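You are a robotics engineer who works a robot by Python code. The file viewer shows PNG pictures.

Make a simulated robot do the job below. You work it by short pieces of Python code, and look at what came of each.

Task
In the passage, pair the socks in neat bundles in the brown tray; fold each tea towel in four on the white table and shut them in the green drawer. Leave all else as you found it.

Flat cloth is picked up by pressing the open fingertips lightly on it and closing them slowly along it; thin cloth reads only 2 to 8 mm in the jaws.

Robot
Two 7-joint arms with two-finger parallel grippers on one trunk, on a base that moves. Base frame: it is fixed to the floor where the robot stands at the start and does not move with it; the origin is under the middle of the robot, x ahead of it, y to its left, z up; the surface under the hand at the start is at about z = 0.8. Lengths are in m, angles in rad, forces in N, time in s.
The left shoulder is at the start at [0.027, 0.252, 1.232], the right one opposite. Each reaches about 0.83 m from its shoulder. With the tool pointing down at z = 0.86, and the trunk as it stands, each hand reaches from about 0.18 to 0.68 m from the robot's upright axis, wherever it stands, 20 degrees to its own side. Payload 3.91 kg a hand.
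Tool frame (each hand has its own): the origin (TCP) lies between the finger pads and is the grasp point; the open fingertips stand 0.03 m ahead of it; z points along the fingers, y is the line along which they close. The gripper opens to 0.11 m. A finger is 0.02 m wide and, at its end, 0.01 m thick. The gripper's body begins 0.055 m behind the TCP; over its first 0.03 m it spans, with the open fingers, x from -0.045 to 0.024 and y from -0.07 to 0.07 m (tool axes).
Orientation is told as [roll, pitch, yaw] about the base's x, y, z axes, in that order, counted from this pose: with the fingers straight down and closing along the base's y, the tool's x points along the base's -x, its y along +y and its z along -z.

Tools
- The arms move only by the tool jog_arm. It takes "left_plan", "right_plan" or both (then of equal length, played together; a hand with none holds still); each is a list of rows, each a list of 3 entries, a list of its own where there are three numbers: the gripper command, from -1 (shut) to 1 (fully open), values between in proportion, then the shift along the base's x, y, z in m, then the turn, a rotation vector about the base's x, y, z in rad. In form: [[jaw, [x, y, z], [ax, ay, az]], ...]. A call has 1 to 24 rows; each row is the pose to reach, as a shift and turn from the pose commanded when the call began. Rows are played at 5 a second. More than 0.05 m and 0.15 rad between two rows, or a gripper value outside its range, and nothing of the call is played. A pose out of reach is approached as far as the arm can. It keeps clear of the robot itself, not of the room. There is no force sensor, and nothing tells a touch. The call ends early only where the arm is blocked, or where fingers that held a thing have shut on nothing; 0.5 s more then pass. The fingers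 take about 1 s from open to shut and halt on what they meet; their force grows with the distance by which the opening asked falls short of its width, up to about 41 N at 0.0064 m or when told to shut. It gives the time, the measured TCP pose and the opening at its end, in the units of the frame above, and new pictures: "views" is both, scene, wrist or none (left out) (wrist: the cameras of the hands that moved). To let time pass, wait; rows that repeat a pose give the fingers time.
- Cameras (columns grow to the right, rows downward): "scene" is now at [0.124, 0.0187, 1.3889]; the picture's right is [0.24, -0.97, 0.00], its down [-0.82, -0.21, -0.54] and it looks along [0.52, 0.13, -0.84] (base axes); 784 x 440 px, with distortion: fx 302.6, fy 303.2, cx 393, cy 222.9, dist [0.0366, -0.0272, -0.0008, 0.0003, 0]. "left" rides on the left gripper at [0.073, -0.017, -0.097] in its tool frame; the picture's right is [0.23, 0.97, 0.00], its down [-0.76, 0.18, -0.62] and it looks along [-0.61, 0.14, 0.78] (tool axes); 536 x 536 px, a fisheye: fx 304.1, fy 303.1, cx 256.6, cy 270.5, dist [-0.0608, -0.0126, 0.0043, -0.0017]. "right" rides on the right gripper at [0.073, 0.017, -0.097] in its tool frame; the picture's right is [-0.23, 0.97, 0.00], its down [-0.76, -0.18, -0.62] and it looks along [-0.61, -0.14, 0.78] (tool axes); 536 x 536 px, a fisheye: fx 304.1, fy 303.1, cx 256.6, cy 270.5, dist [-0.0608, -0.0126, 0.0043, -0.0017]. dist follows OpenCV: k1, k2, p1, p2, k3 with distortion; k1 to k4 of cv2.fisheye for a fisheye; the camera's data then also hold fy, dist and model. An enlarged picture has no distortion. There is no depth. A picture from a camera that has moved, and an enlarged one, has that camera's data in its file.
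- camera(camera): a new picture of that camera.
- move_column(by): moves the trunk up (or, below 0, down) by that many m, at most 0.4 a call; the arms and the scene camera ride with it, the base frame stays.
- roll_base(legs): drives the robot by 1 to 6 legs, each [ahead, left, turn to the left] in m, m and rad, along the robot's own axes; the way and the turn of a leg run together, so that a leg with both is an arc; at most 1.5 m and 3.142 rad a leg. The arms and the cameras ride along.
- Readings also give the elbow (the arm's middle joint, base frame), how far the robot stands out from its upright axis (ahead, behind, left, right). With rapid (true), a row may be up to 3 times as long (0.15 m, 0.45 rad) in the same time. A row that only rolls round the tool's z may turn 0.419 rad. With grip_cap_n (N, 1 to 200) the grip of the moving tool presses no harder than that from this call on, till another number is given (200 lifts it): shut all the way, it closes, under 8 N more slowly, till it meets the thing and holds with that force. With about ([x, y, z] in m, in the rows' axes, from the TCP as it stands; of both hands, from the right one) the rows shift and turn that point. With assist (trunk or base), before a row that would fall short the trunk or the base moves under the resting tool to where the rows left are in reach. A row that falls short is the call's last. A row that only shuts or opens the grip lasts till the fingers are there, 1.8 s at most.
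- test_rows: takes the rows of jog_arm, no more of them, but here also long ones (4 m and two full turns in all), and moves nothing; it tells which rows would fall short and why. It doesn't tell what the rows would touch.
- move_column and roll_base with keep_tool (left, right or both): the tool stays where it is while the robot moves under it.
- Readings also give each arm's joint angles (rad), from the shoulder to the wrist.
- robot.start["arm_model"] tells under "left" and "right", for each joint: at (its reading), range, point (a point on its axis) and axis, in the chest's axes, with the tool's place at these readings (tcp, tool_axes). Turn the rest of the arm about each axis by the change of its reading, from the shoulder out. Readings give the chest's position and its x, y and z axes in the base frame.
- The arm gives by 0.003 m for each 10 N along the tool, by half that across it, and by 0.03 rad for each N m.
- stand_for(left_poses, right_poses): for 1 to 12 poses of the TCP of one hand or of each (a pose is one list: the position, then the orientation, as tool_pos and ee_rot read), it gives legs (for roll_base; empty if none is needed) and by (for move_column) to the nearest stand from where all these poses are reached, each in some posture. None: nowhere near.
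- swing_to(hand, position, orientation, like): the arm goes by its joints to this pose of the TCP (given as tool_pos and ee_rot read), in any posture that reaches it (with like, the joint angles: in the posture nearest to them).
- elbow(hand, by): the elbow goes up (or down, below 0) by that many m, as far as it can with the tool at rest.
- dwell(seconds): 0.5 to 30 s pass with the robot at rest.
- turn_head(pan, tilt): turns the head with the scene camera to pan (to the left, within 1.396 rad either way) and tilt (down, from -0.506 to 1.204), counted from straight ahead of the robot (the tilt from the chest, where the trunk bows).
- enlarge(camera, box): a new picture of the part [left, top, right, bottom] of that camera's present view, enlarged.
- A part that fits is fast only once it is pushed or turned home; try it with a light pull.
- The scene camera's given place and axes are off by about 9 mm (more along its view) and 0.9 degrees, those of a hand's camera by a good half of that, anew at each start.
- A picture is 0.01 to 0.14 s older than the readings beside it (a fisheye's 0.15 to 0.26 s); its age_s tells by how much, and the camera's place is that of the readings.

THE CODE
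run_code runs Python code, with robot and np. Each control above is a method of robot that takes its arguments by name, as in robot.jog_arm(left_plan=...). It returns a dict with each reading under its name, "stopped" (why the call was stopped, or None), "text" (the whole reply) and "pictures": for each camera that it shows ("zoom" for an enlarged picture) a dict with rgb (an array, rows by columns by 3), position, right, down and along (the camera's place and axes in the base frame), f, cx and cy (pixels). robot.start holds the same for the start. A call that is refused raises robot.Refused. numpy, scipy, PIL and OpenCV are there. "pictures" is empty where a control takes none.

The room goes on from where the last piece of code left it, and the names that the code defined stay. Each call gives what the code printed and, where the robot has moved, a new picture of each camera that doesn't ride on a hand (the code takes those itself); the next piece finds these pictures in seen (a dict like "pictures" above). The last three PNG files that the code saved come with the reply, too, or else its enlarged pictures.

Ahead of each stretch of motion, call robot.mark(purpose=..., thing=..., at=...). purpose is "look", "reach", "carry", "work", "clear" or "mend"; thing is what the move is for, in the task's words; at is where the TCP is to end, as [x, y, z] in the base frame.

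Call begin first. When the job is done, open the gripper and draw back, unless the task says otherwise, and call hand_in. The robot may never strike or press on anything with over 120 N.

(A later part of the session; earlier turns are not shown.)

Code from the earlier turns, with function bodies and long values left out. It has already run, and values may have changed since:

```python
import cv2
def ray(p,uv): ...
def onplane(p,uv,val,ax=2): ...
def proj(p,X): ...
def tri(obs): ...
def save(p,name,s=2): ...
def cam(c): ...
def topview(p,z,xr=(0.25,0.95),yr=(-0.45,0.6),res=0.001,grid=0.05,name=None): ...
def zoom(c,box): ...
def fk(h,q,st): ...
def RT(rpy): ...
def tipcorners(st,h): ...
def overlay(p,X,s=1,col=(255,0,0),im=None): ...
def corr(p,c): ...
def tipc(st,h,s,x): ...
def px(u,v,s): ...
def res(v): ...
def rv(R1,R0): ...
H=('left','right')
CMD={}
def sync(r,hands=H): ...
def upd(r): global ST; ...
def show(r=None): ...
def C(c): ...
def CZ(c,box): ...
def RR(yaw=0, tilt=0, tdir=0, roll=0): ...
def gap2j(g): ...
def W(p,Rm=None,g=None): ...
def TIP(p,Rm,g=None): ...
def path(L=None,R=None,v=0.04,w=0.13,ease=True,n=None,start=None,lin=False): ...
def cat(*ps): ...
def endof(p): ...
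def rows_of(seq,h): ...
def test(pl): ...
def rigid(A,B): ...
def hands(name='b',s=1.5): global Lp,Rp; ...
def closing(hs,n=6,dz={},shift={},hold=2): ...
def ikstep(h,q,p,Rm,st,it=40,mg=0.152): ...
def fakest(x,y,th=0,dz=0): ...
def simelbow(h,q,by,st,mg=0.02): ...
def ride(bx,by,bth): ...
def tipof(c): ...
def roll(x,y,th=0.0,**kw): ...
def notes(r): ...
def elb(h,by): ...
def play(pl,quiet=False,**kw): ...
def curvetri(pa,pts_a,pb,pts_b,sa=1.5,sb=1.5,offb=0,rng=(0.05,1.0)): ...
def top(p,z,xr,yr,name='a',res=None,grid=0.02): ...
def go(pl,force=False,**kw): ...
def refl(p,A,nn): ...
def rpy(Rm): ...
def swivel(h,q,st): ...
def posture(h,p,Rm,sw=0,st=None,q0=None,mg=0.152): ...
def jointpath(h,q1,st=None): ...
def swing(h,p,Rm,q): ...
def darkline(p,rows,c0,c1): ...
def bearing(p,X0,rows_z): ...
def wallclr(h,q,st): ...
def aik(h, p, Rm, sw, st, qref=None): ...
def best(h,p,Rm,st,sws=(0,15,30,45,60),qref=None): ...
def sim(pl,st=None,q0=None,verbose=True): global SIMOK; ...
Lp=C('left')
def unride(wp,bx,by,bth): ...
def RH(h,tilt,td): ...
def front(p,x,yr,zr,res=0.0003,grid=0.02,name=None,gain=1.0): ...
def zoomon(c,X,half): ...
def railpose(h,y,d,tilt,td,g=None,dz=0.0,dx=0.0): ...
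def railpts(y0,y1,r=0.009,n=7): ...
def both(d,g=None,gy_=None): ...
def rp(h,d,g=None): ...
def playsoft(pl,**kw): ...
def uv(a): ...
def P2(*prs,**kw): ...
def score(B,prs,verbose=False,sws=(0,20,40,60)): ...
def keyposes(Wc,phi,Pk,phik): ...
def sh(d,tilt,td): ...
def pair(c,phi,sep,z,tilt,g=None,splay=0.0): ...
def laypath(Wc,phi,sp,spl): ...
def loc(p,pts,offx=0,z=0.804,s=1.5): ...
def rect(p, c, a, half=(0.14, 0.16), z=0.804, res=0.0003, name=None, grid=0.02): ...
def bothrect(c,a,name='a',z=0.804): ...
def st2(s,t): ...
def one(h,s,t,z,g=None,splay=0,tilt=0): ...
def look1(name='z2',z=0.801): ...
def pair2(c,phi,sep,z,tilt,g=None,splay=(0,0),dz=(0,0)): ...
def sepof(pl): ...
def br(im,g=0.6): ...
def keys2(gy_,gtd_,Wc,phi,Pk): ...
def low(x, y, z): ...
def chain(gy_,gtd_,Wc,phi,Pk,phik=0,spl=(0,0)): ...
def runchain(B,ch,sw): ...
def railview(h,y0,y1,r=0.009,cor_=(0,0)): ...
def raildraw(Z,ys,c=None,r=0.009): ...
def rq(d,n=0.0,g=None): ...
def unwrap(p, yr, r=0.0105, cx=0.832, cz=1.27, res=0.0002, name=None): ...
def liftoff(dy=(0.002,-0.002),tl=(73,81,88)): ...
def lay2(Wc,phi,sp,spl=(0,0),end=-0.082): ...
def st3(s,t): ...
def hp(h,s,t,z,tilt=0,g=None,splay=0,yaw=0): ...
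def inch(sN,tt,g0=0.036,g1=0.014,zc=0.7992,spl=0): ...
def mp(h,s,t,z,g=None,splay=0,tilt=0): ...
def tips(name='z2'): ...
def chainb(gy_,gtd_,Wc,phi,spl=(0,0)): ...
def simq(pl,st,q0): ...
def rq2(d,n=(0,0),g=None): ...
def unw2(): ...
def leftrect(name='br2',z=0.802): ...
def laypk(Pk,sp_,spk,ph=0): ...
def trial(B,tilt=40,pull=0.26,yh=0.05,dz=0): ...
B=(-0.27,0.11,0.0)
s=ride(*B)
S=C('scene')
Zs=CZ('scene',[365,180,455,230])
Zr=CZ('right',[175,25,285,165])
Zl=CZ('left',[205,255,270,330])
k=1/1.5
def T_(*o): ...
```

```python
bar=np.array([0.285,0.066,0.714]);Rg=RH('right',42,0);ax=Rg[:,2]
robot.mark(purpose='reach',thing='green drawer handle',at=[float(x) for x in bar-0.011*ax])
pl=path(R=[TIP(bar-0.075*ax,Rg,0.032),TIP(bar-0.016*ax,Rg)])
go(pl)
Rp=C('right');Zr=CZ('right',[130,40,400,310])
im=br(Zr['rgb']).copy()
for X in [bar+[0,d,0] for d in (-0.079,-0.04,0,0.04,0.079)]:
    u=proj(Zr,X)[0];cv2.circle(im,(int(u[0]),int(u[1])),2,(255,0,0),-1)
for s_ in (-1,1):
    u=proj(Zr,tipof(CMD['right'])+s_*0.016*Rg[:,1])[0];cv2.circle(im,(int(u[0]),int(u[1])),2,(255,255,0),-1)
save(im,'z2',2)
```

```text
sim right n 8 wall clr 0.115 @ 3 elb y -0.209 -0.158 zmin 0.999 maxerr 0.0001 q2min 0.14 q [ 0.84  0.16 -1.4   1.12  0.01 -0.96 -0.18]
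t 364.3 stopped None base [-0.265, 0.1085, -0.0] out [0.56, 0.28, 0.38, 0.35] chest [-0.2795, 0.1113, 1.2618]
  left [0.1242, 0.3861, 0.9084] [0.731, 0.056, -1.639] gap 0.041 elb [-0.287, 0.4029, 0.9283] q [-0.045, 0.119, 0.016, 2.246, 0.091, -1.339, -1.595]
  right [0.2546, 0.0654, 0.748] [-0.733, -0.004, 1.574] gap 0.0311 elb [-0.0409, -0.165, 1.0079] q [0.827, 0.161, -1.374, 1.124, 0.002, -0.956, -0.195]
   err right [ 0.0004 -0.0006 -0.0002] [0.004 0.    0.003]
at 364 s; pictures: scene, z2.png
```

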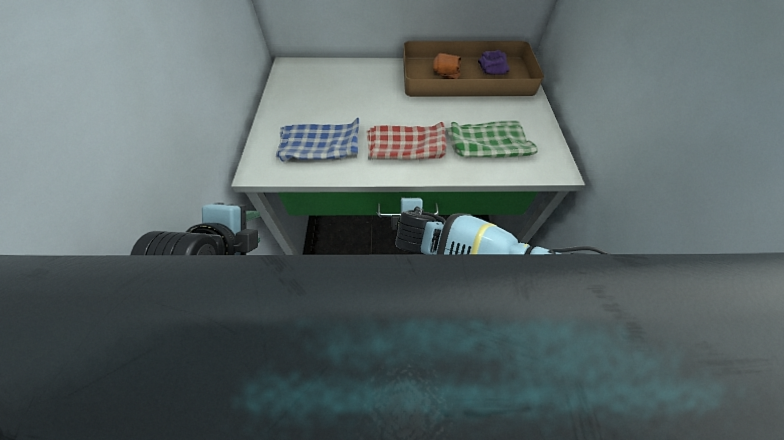

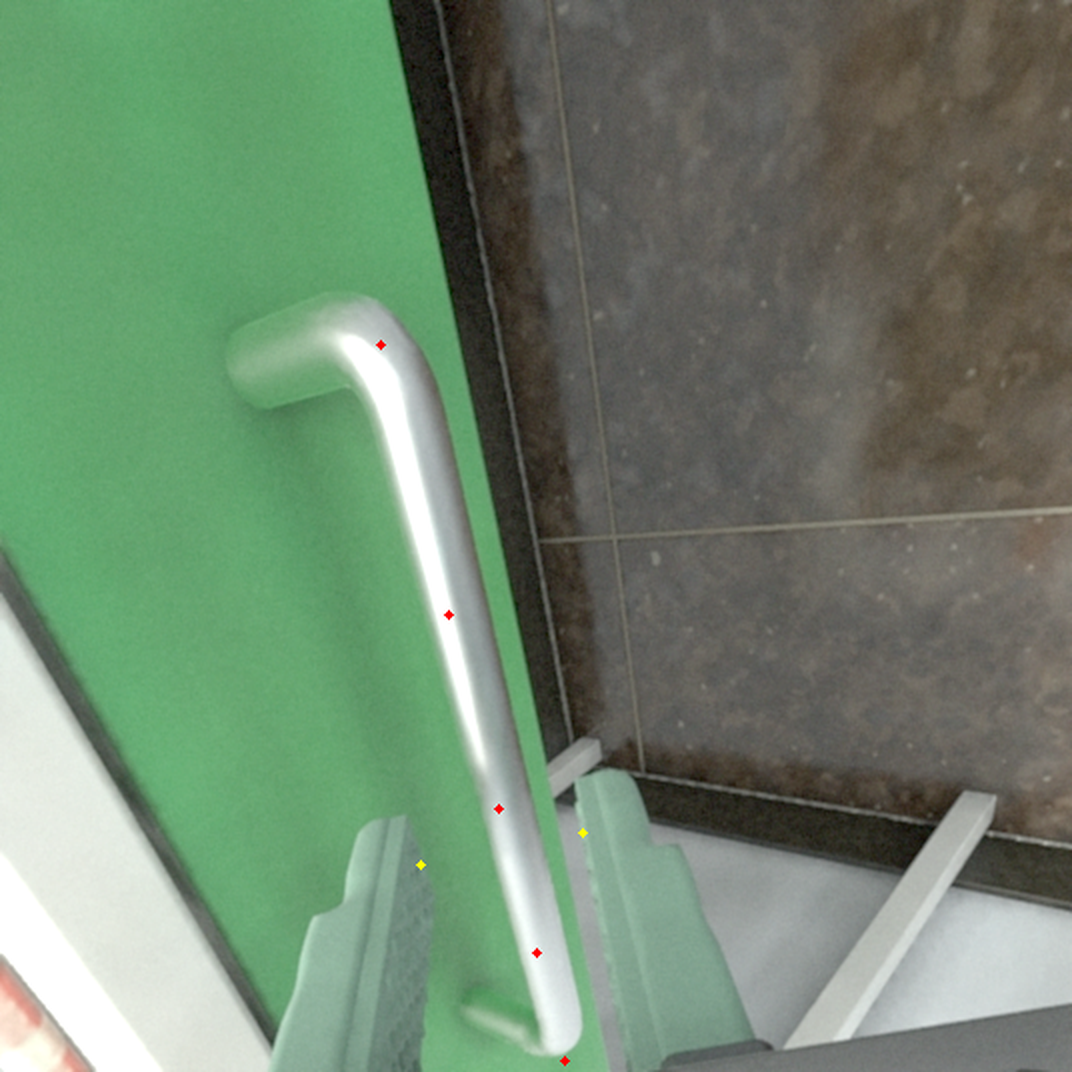

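```python
bar=bar+np.array([-0.001,0,-0.001])
pl=path(R=[TIP(bar+0.012*ax,Rg,0.031)],v=0.02)
pl2=path(R=[TIP(bar+0.018*ax,Rg,0.0)],start=endof(pl),n=2)
pl=cat(pl,pl2);pl['right'].append(pl['right'][-1])
go(pl)
Zr=CZ('right',[130,40,400,310]);save(br(Zr['rgb']),'z2',1.5)
```

```text
sim right n 6 wall clr 0.166 @ 0 elb y -0.158 -0.132 zmin 1.009 maxerr 0.0002 q2min 0.06 q [ 0.84  0.06 -1.38  0.87 -0.01 -0.81 -0.19]
t 365.6 stopped None base [-0.2652, 0.1085, -0.0] out [0.57, 0.28, 0.38, 0.32] chest [-0.2813, 0.1111, 1.2617]
  left [0.1227, 0.386, 0.908] [0.731, 0.056, -1.639] gap 0.041 elb [-0.287, 0.4029, 0.9283] q [-0.047, 0.119, 0.016, 2.244, 0.091, -1.337, -1.595]
  right [0.2731, 0.0656, 0.726] [-0.733, 0.0, 1.576] gap 0.0117 elb [-0.037, -0.1371, 1.0109] q [0.841, 0.075, -1.372, 0.906, -0.002, -0.826, -0.202]
   err right [-0.0029 -0.0004  0.0041] [-0.     0.     0.005]
at 366 s; pictures: scene, z2.png
```

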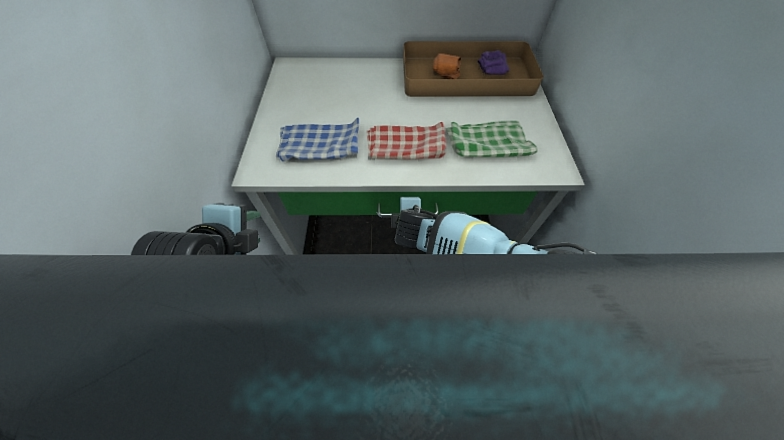

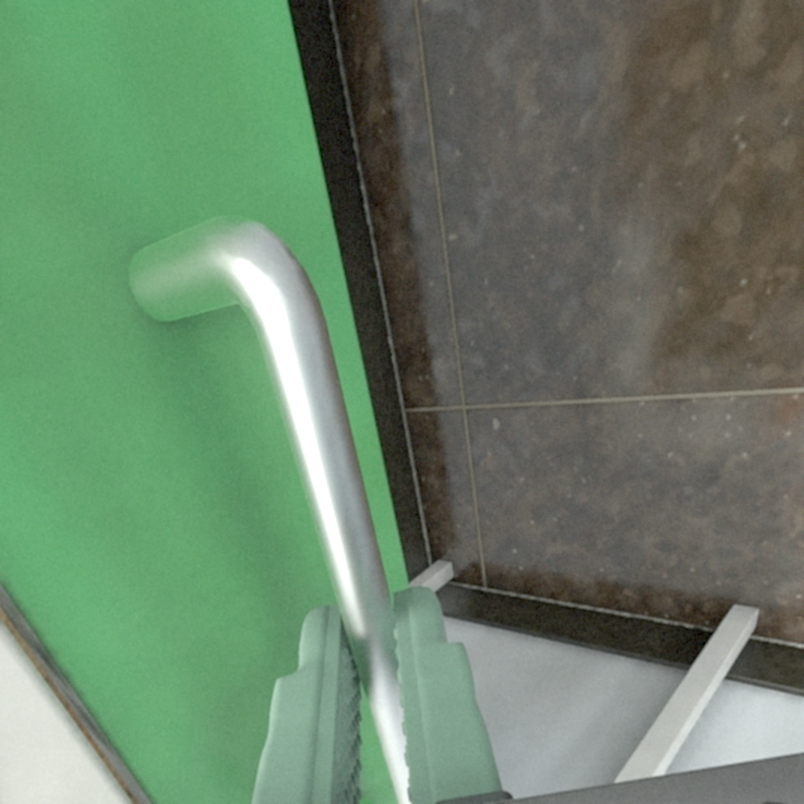

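```python
g0=np.array([0.2735,0.0658,0.7255])
robot.mark(purpose='work',thing='green drawer',at=[0.0735,0.0658,0.7255])
seq=[(g0-[d,0,0],Rg,-1.0) for d in (0.004,0.014,0.032,0.056,0.084,0.112,0.14,0.166,0.187,0.20)]
pl={'right':seq}
try: go(pl)
except RuntimeError as e: print(e)
S=C('scene');save(S,'a',2);hands('b')
```

```text
sim right n 10 wall clr 0.106 @ 9 elb y -0.218 -0.139 zmin 0.963 maxerr 0.0 q2min 0.08 q [ 0.54  0.32 -1.48  1.6  -0.3  -1.26  0.  ]
t 368.0 stopped None base [-0.265, 0.1085, -0.0] out [0.43, 0.28, 0.38, 0.39] chest [-0.2791, 0.1114, 1.2616]
  left [0.1241, 0.3859, 0.9081] [0.731, 0.056, -1.639] gap 0.041 elb [-0.287, 0.4029, 0.9283] q [-0.047, 0.119, 0.016, 2.246, 0.091, -1.337, -1.595]
  right [0.0783, 0.0654, 0.7271] [-0.74, -0.001, 1.576] gap 0.0117 elb [-0.1211, -0.22, 0.965] q [0.56, 0.328, -1.494, 1.6, -0.297, -1.26, 0.012]
   err right [ 0.0048 -0.0004  0.0016] [ 0.001 -0.007  0.005]
at 368 s; pictures: scene, a.png, b.png
```

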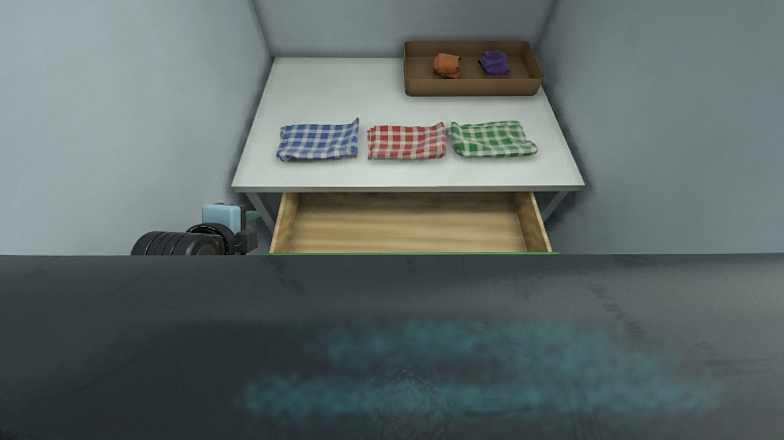

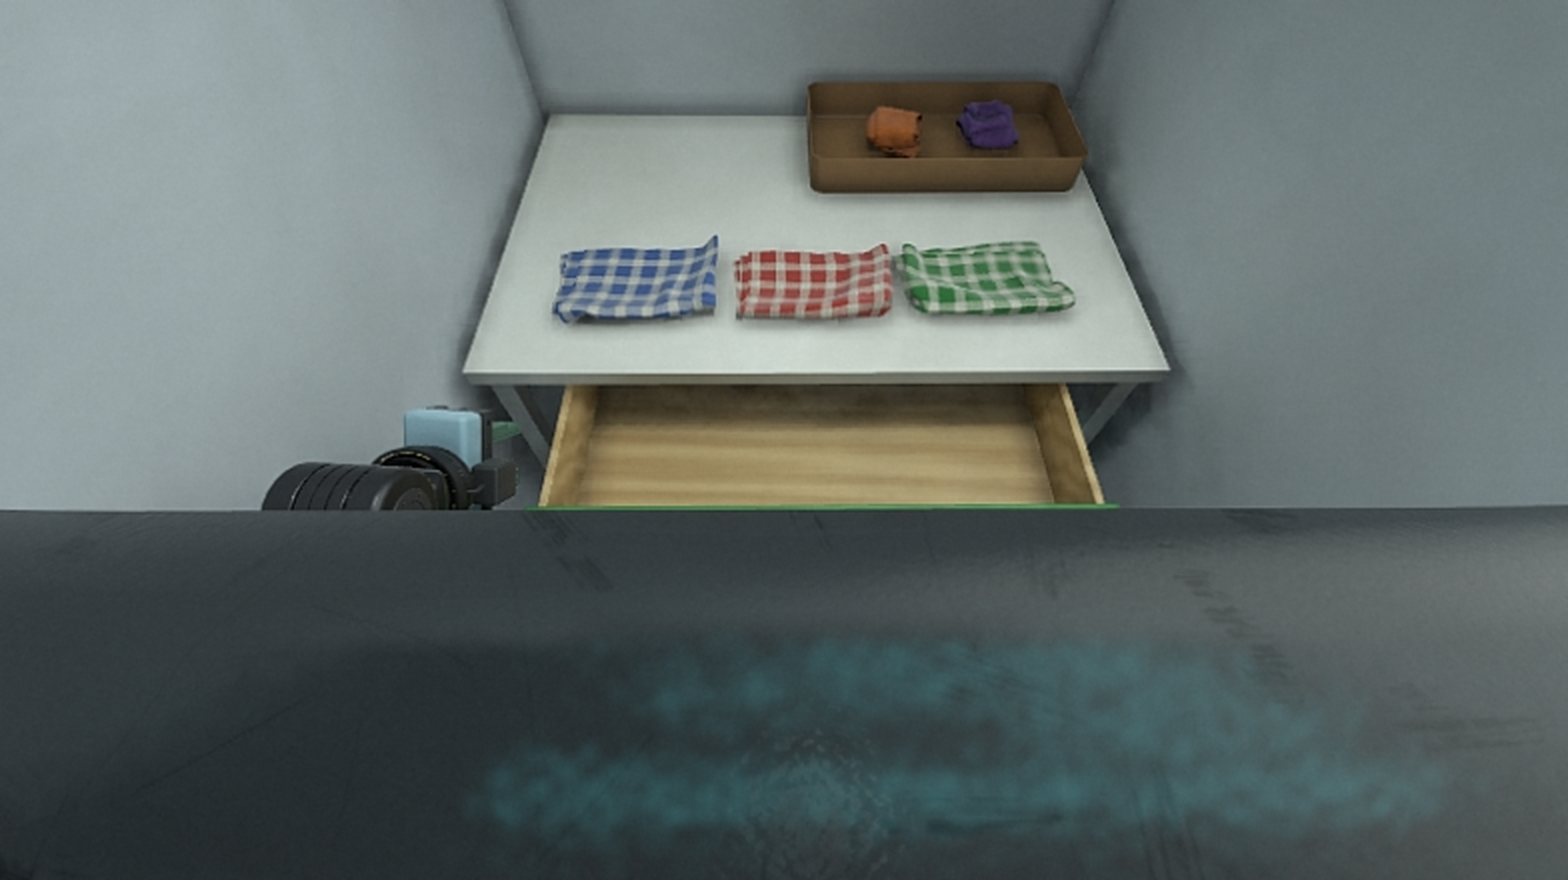

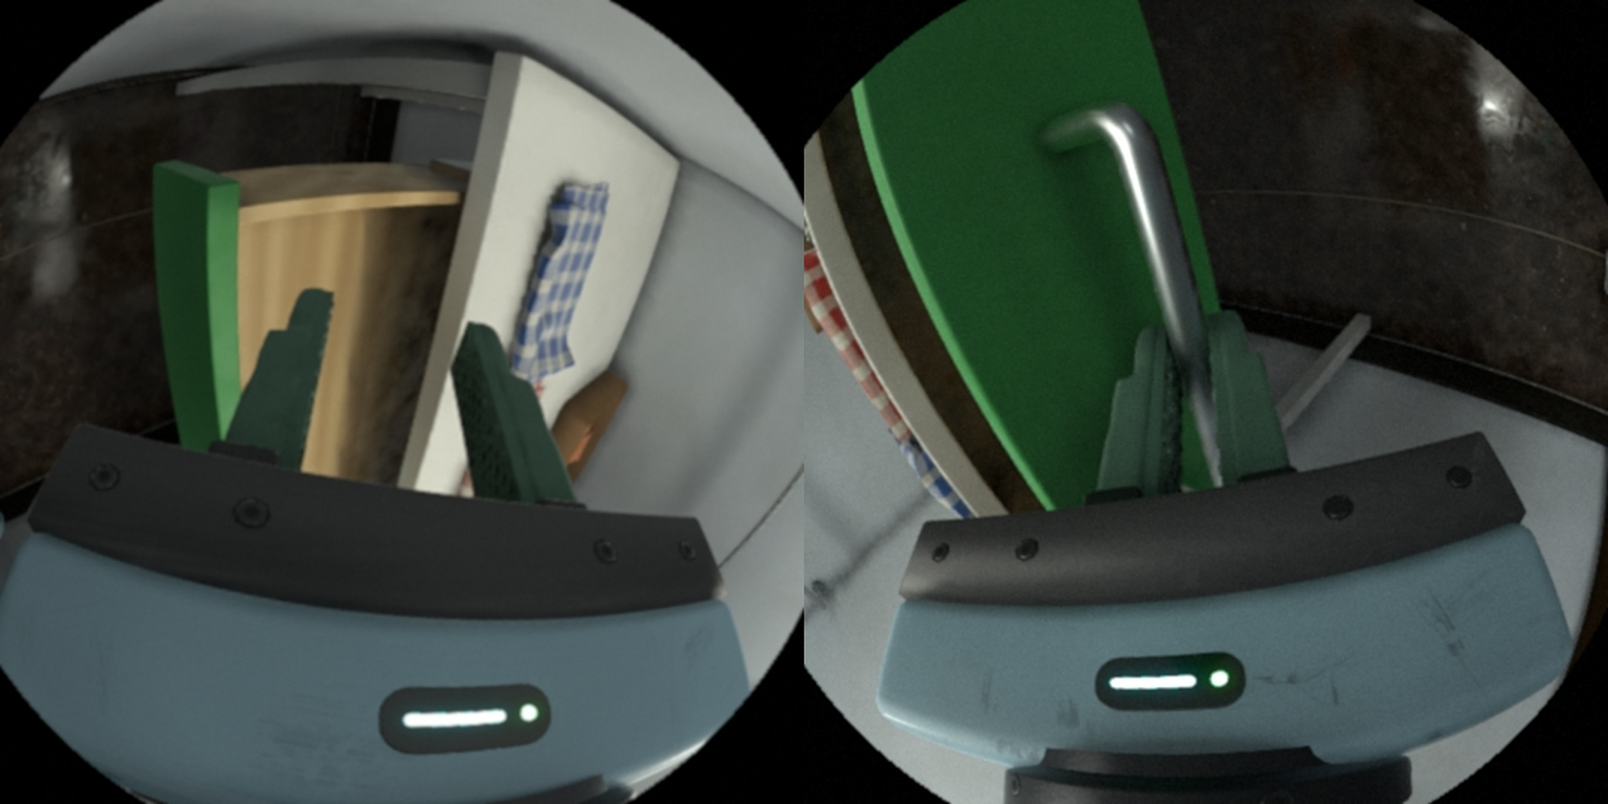

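```python
Z1=CZ('scene',[255,180,335,260]);Z2=CZ('scene',[490,180,570,260]);Zl=CZ('left',[90,85,330,200])
save(np.hstack([Z1['rgb'],Z2['rgb']]),'z1',1.5);save(br(Zl['rgb']),'z2',2)
print(Z1['rgb'].shape,Zl['rgb'].shape)
```

```text
(443, 784, 3) (536, 536, 3)
at 368 s; pictures: z2.png
```

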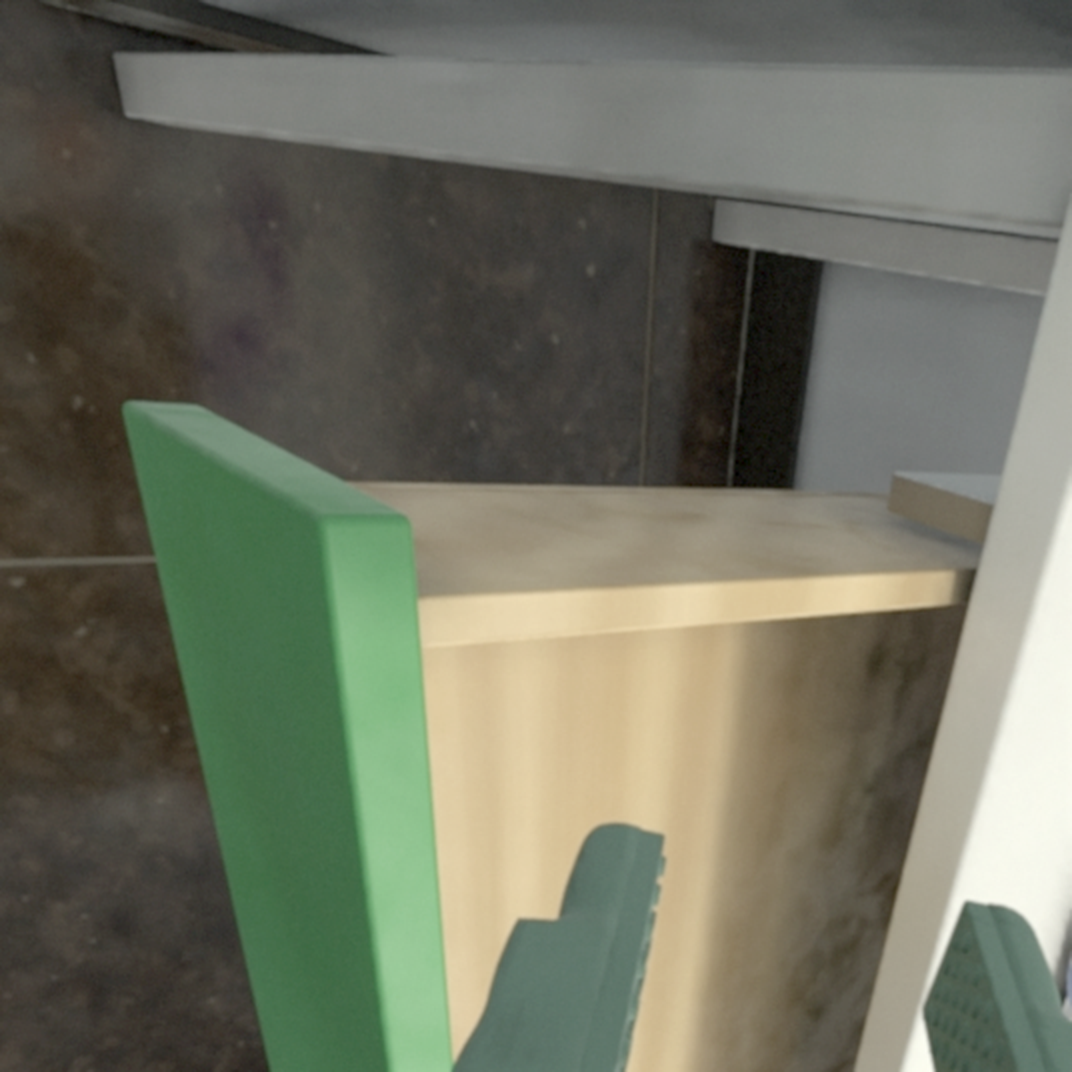

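View z1.png

```text
The path z1.png is not an absolute path, it should start with `/`. Maybe you meant /z1.png?
```

```python
save(Z1,'z1',1.5);save(Z2,'z3',1.5)
import os;print(os.getcwd())
for z in (0.77,0.765):
    print(z,'panel top corners',onplane(Zl,np.array([(322,518),(411,518)])/2,z).round(3),'side top outer/inner',onplane(Zl,np.array([(420,597),(425,648),(950,572),(950,605)])/2,z-0.005).round(3))
```

```text
/workdir/runs/start0
0.77 panel top corners [[0.128 0.412 0.77 ]
 [0.145 0.412 0.77 ]] side top outer/inner [[0.148 0.397 0.765]
 [0.148 0.387 0.765]
 [0.314 0.397 0.765]
 [0.318 0.387 0.765]]
0.765 panel top corners [[0.13  0.411 0.765]
 [0.147 0.411 0.765]] side top outer/inner [[0.15  0.396 0.76 ]
 [0.15  0.386 0.76 ]
 [0.32  0.395 0.76 ]
 [0.324 0.385 0.76 ]]
at 368 s; pictures: z1.png, z3.png
```

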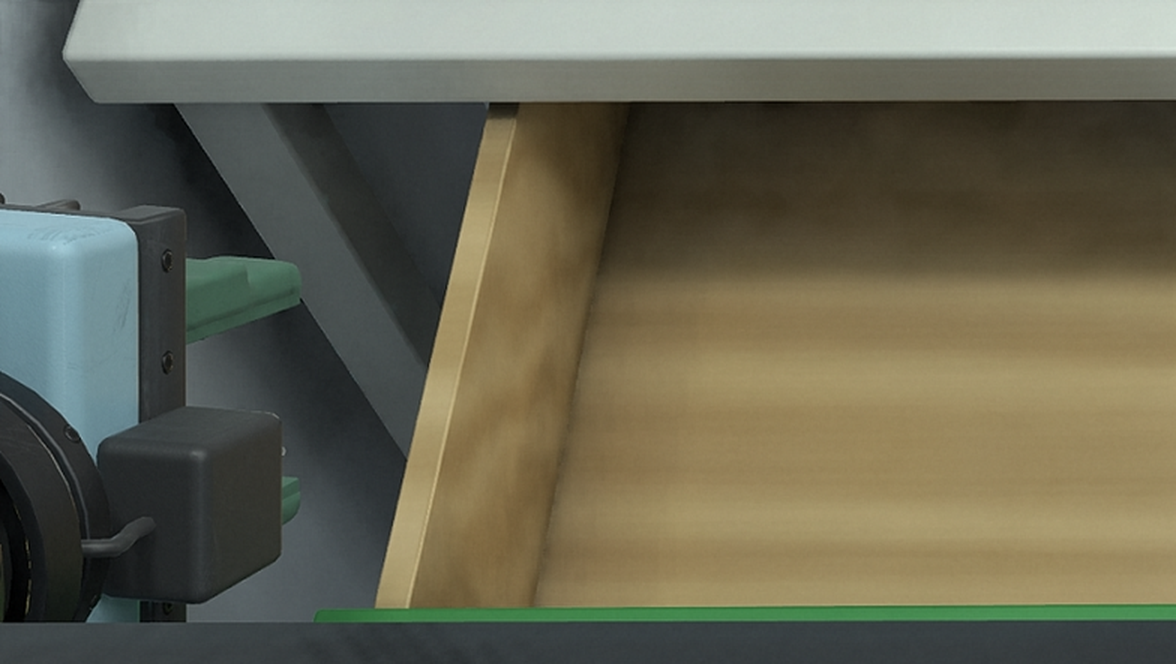

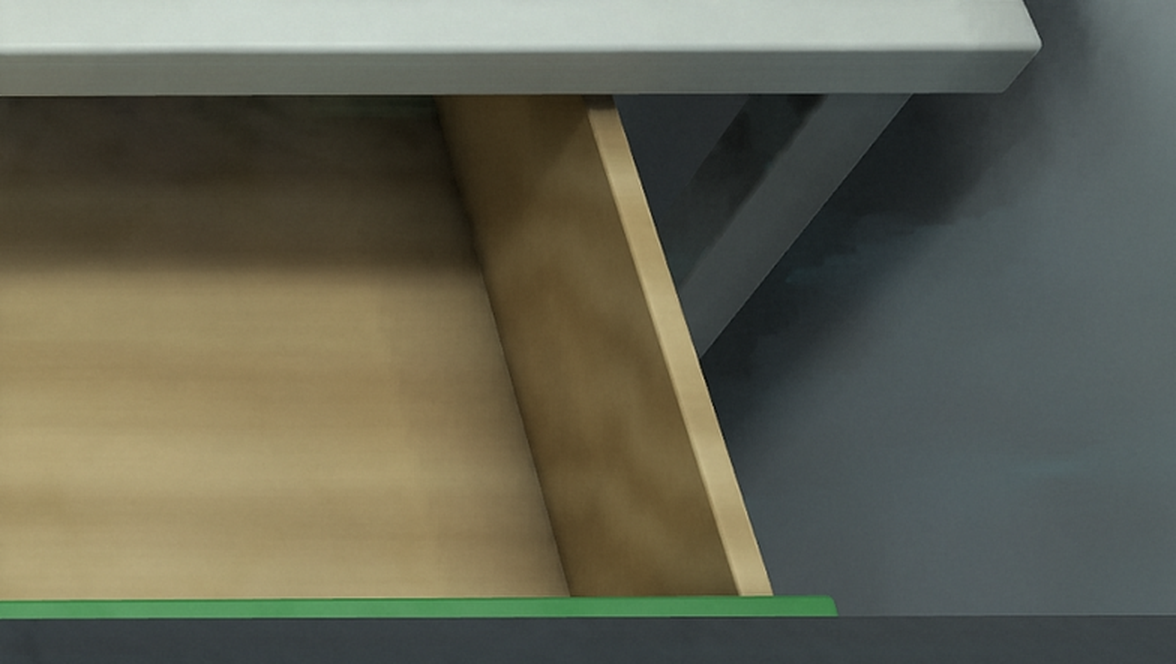

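```python
for z in (0.765,0.755,0.745):
    a=onplane(Z1,np.array([(411,606),(516,120)])*k,z);b=onplane(Z2,np.array([(738,594),(588,112)])*k,z)
    ao=onplane(Z1,np.array([(376,606)])*k,z)
    al=onplane(Zl,np.array([(425,648),(950,605)])/2,z)
    fa=onplane(Z1,np.array([(533,604),(622,150)])*k,a[:,1].mean(),1);fb=onplane(Z2,np.array([(569,594),(484,285)])*k,b[:,1].mean(),1)
    print(z,'inner L',a.round(3).tolist(),'(left cam',al[:,1].round(3),') inner R',b.round(3).tolist(),'floor',fa[:,2].round(3),fb[:,2].round(3))
print('panel top inner edge',onplane(Z1,np.array([(320,610),(1100,606)])*k,0.77).round(3),onplane(Z2,np.array([(833,598)])*k,0.77).round(3))
```

```text
0.765 inner L [[0.147, 0.388, 0.765], [0.318, 0.389, 0.765]] (left cam [0.387 0.387] ) inner R [[0.147, -0.255, 0.765], [0.318, -0.255, 0.765]] floor [0.672 0.671] [0.67  0.669]
0.755 inner L [[0.152, 0.392, 0.755], [0.326, 0.393, 0.755]] (left cam [0.384 0.384] ) inner R [[0.152, -0.26, 0.755], [0.326, -0.26, 0.755]] floor [0.661 0.66 ] [0.658 0.658]
0.745 inner L [[0.157, 0.396, 0.745], [0.334, 0.397, 0.745]] (left cam [0.381 0.38 ] ) inner R [[0.157, -0.266, 0.745], [0.333, -0.266, 0.745]] floor [0.649 0.648] [0.647 0.646]
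panel top inner edge [[0.143 0.411 0.77 ]
 [0.143 0.194 0.77 ]] [[ 0.143 -0.278  0.77 ]]
at 368 s; pictures: none, as the robot has not moved
```

```python
Zl2=CZ('left',[200,120,320,330]);Zr2=CZ('right',[0,60,170,345])
save(np.hstack([br(Zl2['rgb'],0.4),br(Zr2['rgb'],0.4)]),'z1',1.4)
print(Zr2['position'])
im=topview(Zl2,0.671,(0.2,0.55),(-0.25,0.4),0.0008,0.02,'a')
```

```text
[-0.001  -0.0118  0.7899]
at 368 s; pictures: z1.png, a.png
```

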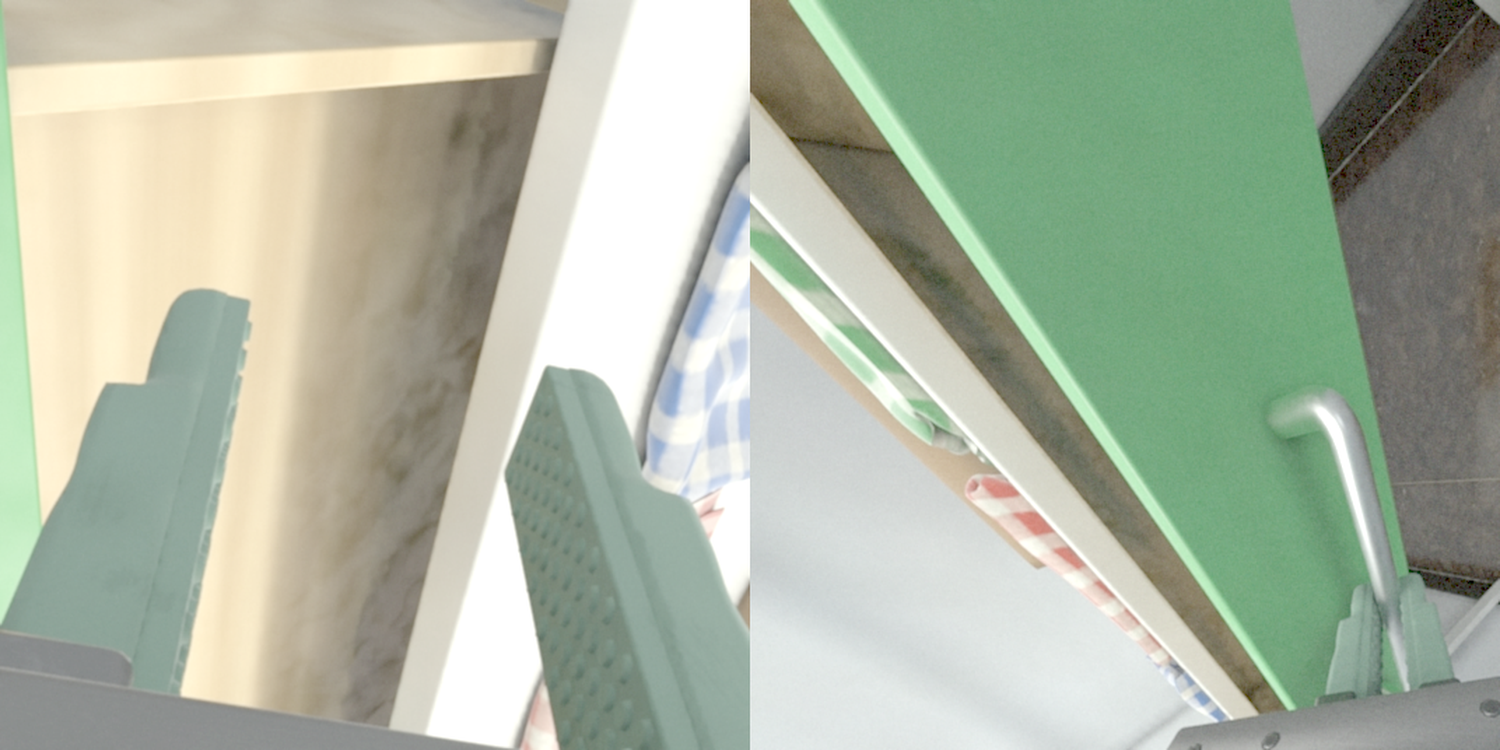

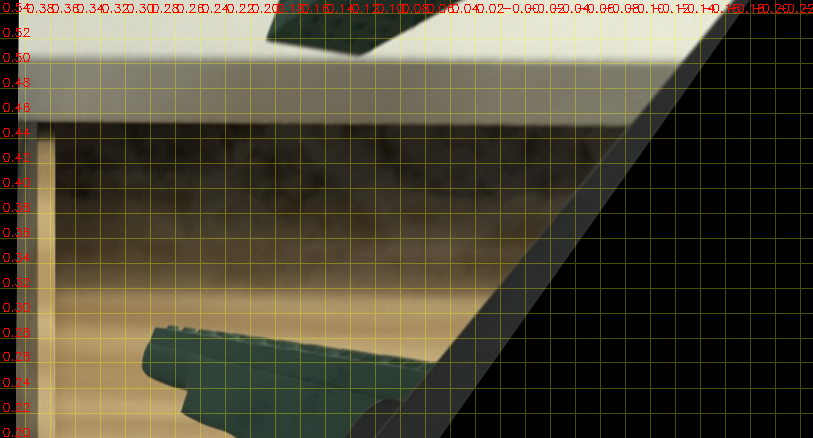

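```python
print(onplane(Zr2,np.array([(800-750,140),(885-750,151)])/1.4,-0.255,1).round(3))
```

```text
[[ 0.554 -0.255  0.756]
 [ 0.553 -0.255  0.713]]
at 368 s; pictures: none, as the robot has not moved
```

```python
for nm,yc,Bs in (('blue',0.315,[(-0.09,0.12,0.0),(-0.09,0.12,0.15),(-0.09,0.12,0.3),(-0.09,0.15,0.15),(-0.12,0.13,0.3)]),('red',0.08,[(-0.09,0.08,0),(-0.16,0.08,0)]),('green',-0.16,[(-0.09,0.0,-0.15),(-0.09,0.0,-0.3)])):
    for B in Bs:
        print(nm,B)
        score(B,[pair((0.415,yc),0,0.165,0.80,5)],True)
```

```text
blue (-0.09, 0.12, 0.0)
   l 1.3 0 [ 0.59  0.02  0.04  1.35  0.   -1.73 -1.62] r -9 0 None
blue (-0.09, 0.12, 0.15)
   l 1.13 0 [ 0.72 -0.06 -0.08  1.14  0.   -1.64 -1.62] r 0.77 60 [ 1.14 -0.14 -1.3   0.74  0.87 -1.34 -0.54]
blue (-0.09, 0.12, 0.3)
   l 1.28 20 [ 0.91 -0.03 -0.49  0.87  0.31 -1.5  -1.48] r 1.9 40 [ 0.94  0.02 -0.93  1.03  0.55 -1.53 -0.53]
blue (-0.09, 0.15, 0.15)
   l 0.8 0 [ 0.71 -0.09 -0.13  1.14 -0.   -1.65 -1.56] r 1.39 40 [ 0.98 -0.09 -0.98  0.91  0.56 -1.48 -0.63]
blue (-0.12, 0.13, 0.3)
   l -0.05 0 [ 1.03 -0.21 -0.16  0.54  0.   -1.37 -1.61] r 1.02 20 [ 0.89 -0.11 -0.58  0.9   0.26 -1.54 -0.76]
red (-0.09, 0.08, 0)
   l 1.65 20 [ 0.74 -0.01 -0.58  1.19  0.27 -1.65 -1.03] r 1.72 20 [ 0.74 -0.   -0.57  1.2   0.27 -1.65 -1.04]
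red (-0.16, 0.08, 0)
   l 0.48 20 [ 1.   -0.12 -0.53  0.67  0.29 -1.43 -1.15] r 0.54 20 [ 0.99 -0.11 -0.52  0.68  0.29 -1.43 -1.15]
green (-0.09, 0.0, -0.15)
   l 1.41 40 [ 0.97 -0.09 -0.98  0.92  0.56 -1.49 -0.63] r 1.13 20 [ 0.76  0.09 -0.43  1.15  0.3  -1.62 -1.37]
green (-0.09, 0.0, -0.3)
   l 1.46 20 [ 0.76 -0.03 -0.6   1.16  0.25 -1.65 -0.71] r 1.35 20 [ 0.9  -0.06 -0.53  0.89  0.31 -1.51 -1.42]
at 368 s; pictures: none, as the robot has not moved
```

```python
robot.mark(purpose='work',thing='green drawer',at=[0.0,0.0658,0.7255])
seq=[(g0-[d,0,0],Rg,-1.0) for d in (0.21,0.224,0.238,0.252,0.265,0.276)]
try: go({'right':seq})
except RuntimeError as e: print(e)
hands('b')
```

```text
sim right n 6 wall clr 0.095 @ 5 elb y -0.229 -0.22 zmin 0.953 maxerr 0.0002 q2min 0.33 q [ 0.44  0.36 -1.56  1.73 -0.42 -1.38  0.08]
t 369.6 stopped None base [-0.265, 0.1085, -0.0] out [0.43, 0.28, 0.38, 0.4] chest [-0.2791, 0.1111, 1.2615]
  left [0.124, 0.3857, 0.9082] [0.731, 0.056, -1.639] gap 0.041 elb [-0.287, 0.4029, 0.9283] q [-0.045, 0.119, 0.016, 2.246, 0.091, -1.339, -1.595]
  right [0.002, 0.0651, 0.7276] [-0.742, -0.002, 1.576] gap 0.0117 elb [-0.1569, -0.2299, 0.954] q [0.45, 0.361, -1.566, 1.73, -0.426, -1.379, 0.075]
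   err right [ 0.0045 -0.0007  0.0021] [ 0.002 -0.009  0.005]
at 370 s; pictures: scene, b.png
```

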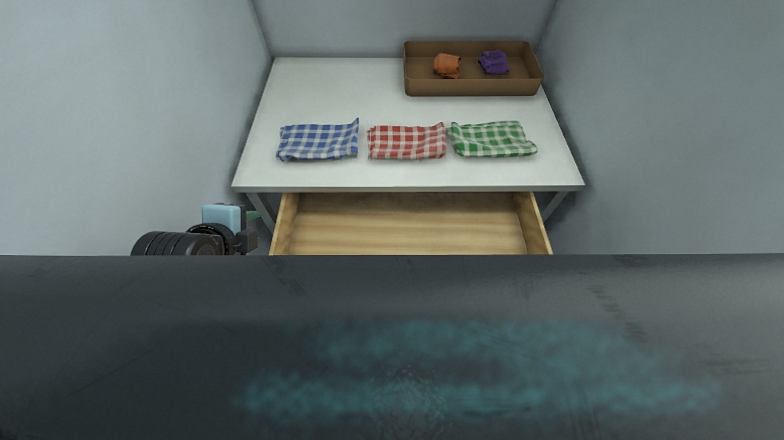

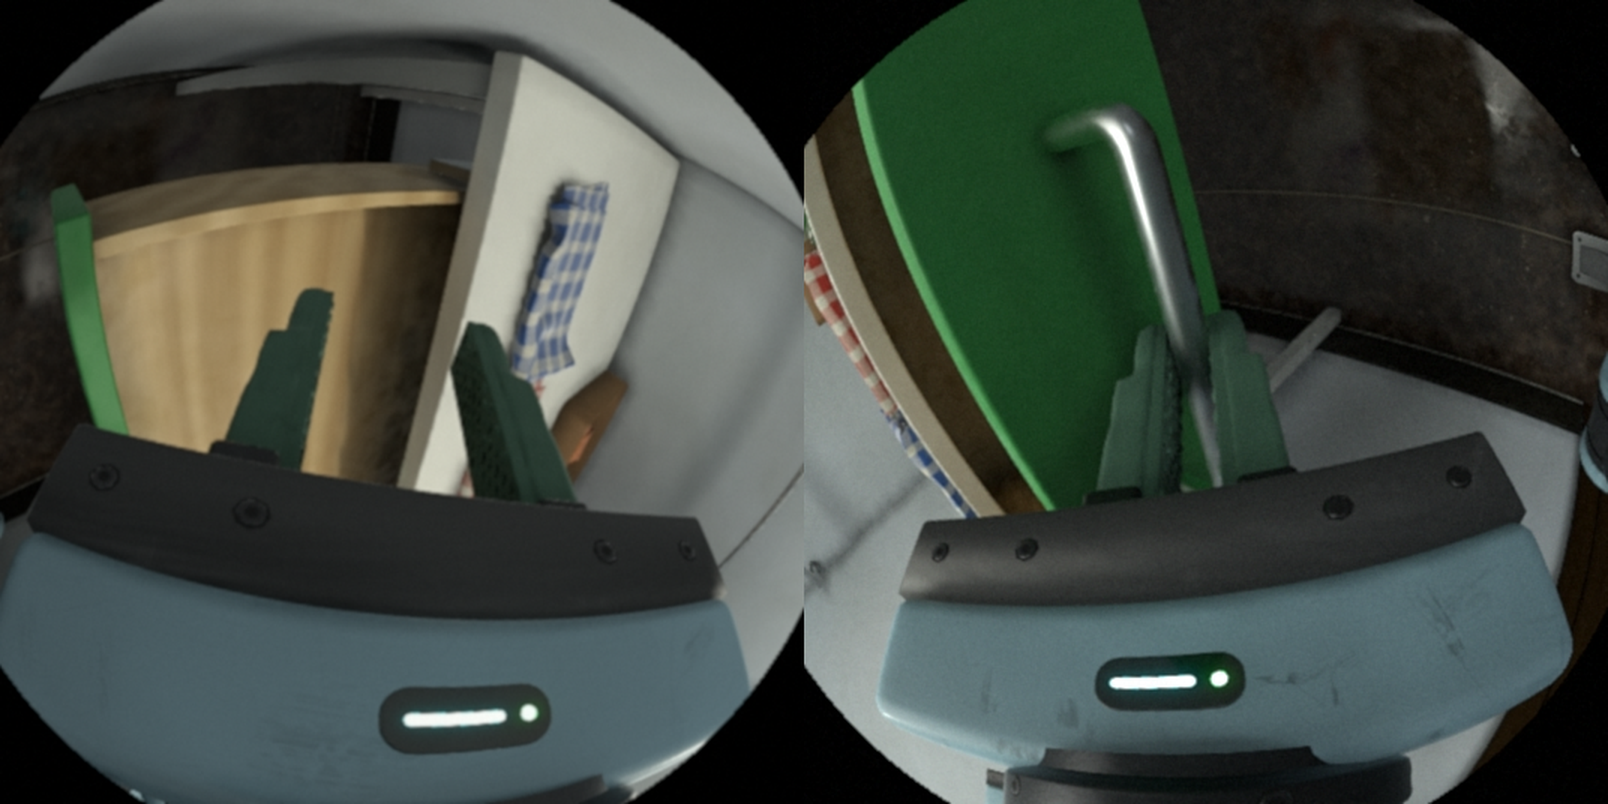

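```python
Zb=CZ('scene',[268,108,368,170]);Zrd=CZ('scene',[358,108,458,170]);Zg=CZ('scene',[442,108,546,170])
top(Zb,0.808,(0.36,0.60),(0.17,0.47),'z1');top(Zrd,0.808,(0.36,0.60),(-0.07,0.23),'z2');top(Zg,0.808,(0.36,0.60),(-0.32,-0.02),'z3');
```

```text
at 370 s; pictures: z1.png, z2.png, z3.png
```

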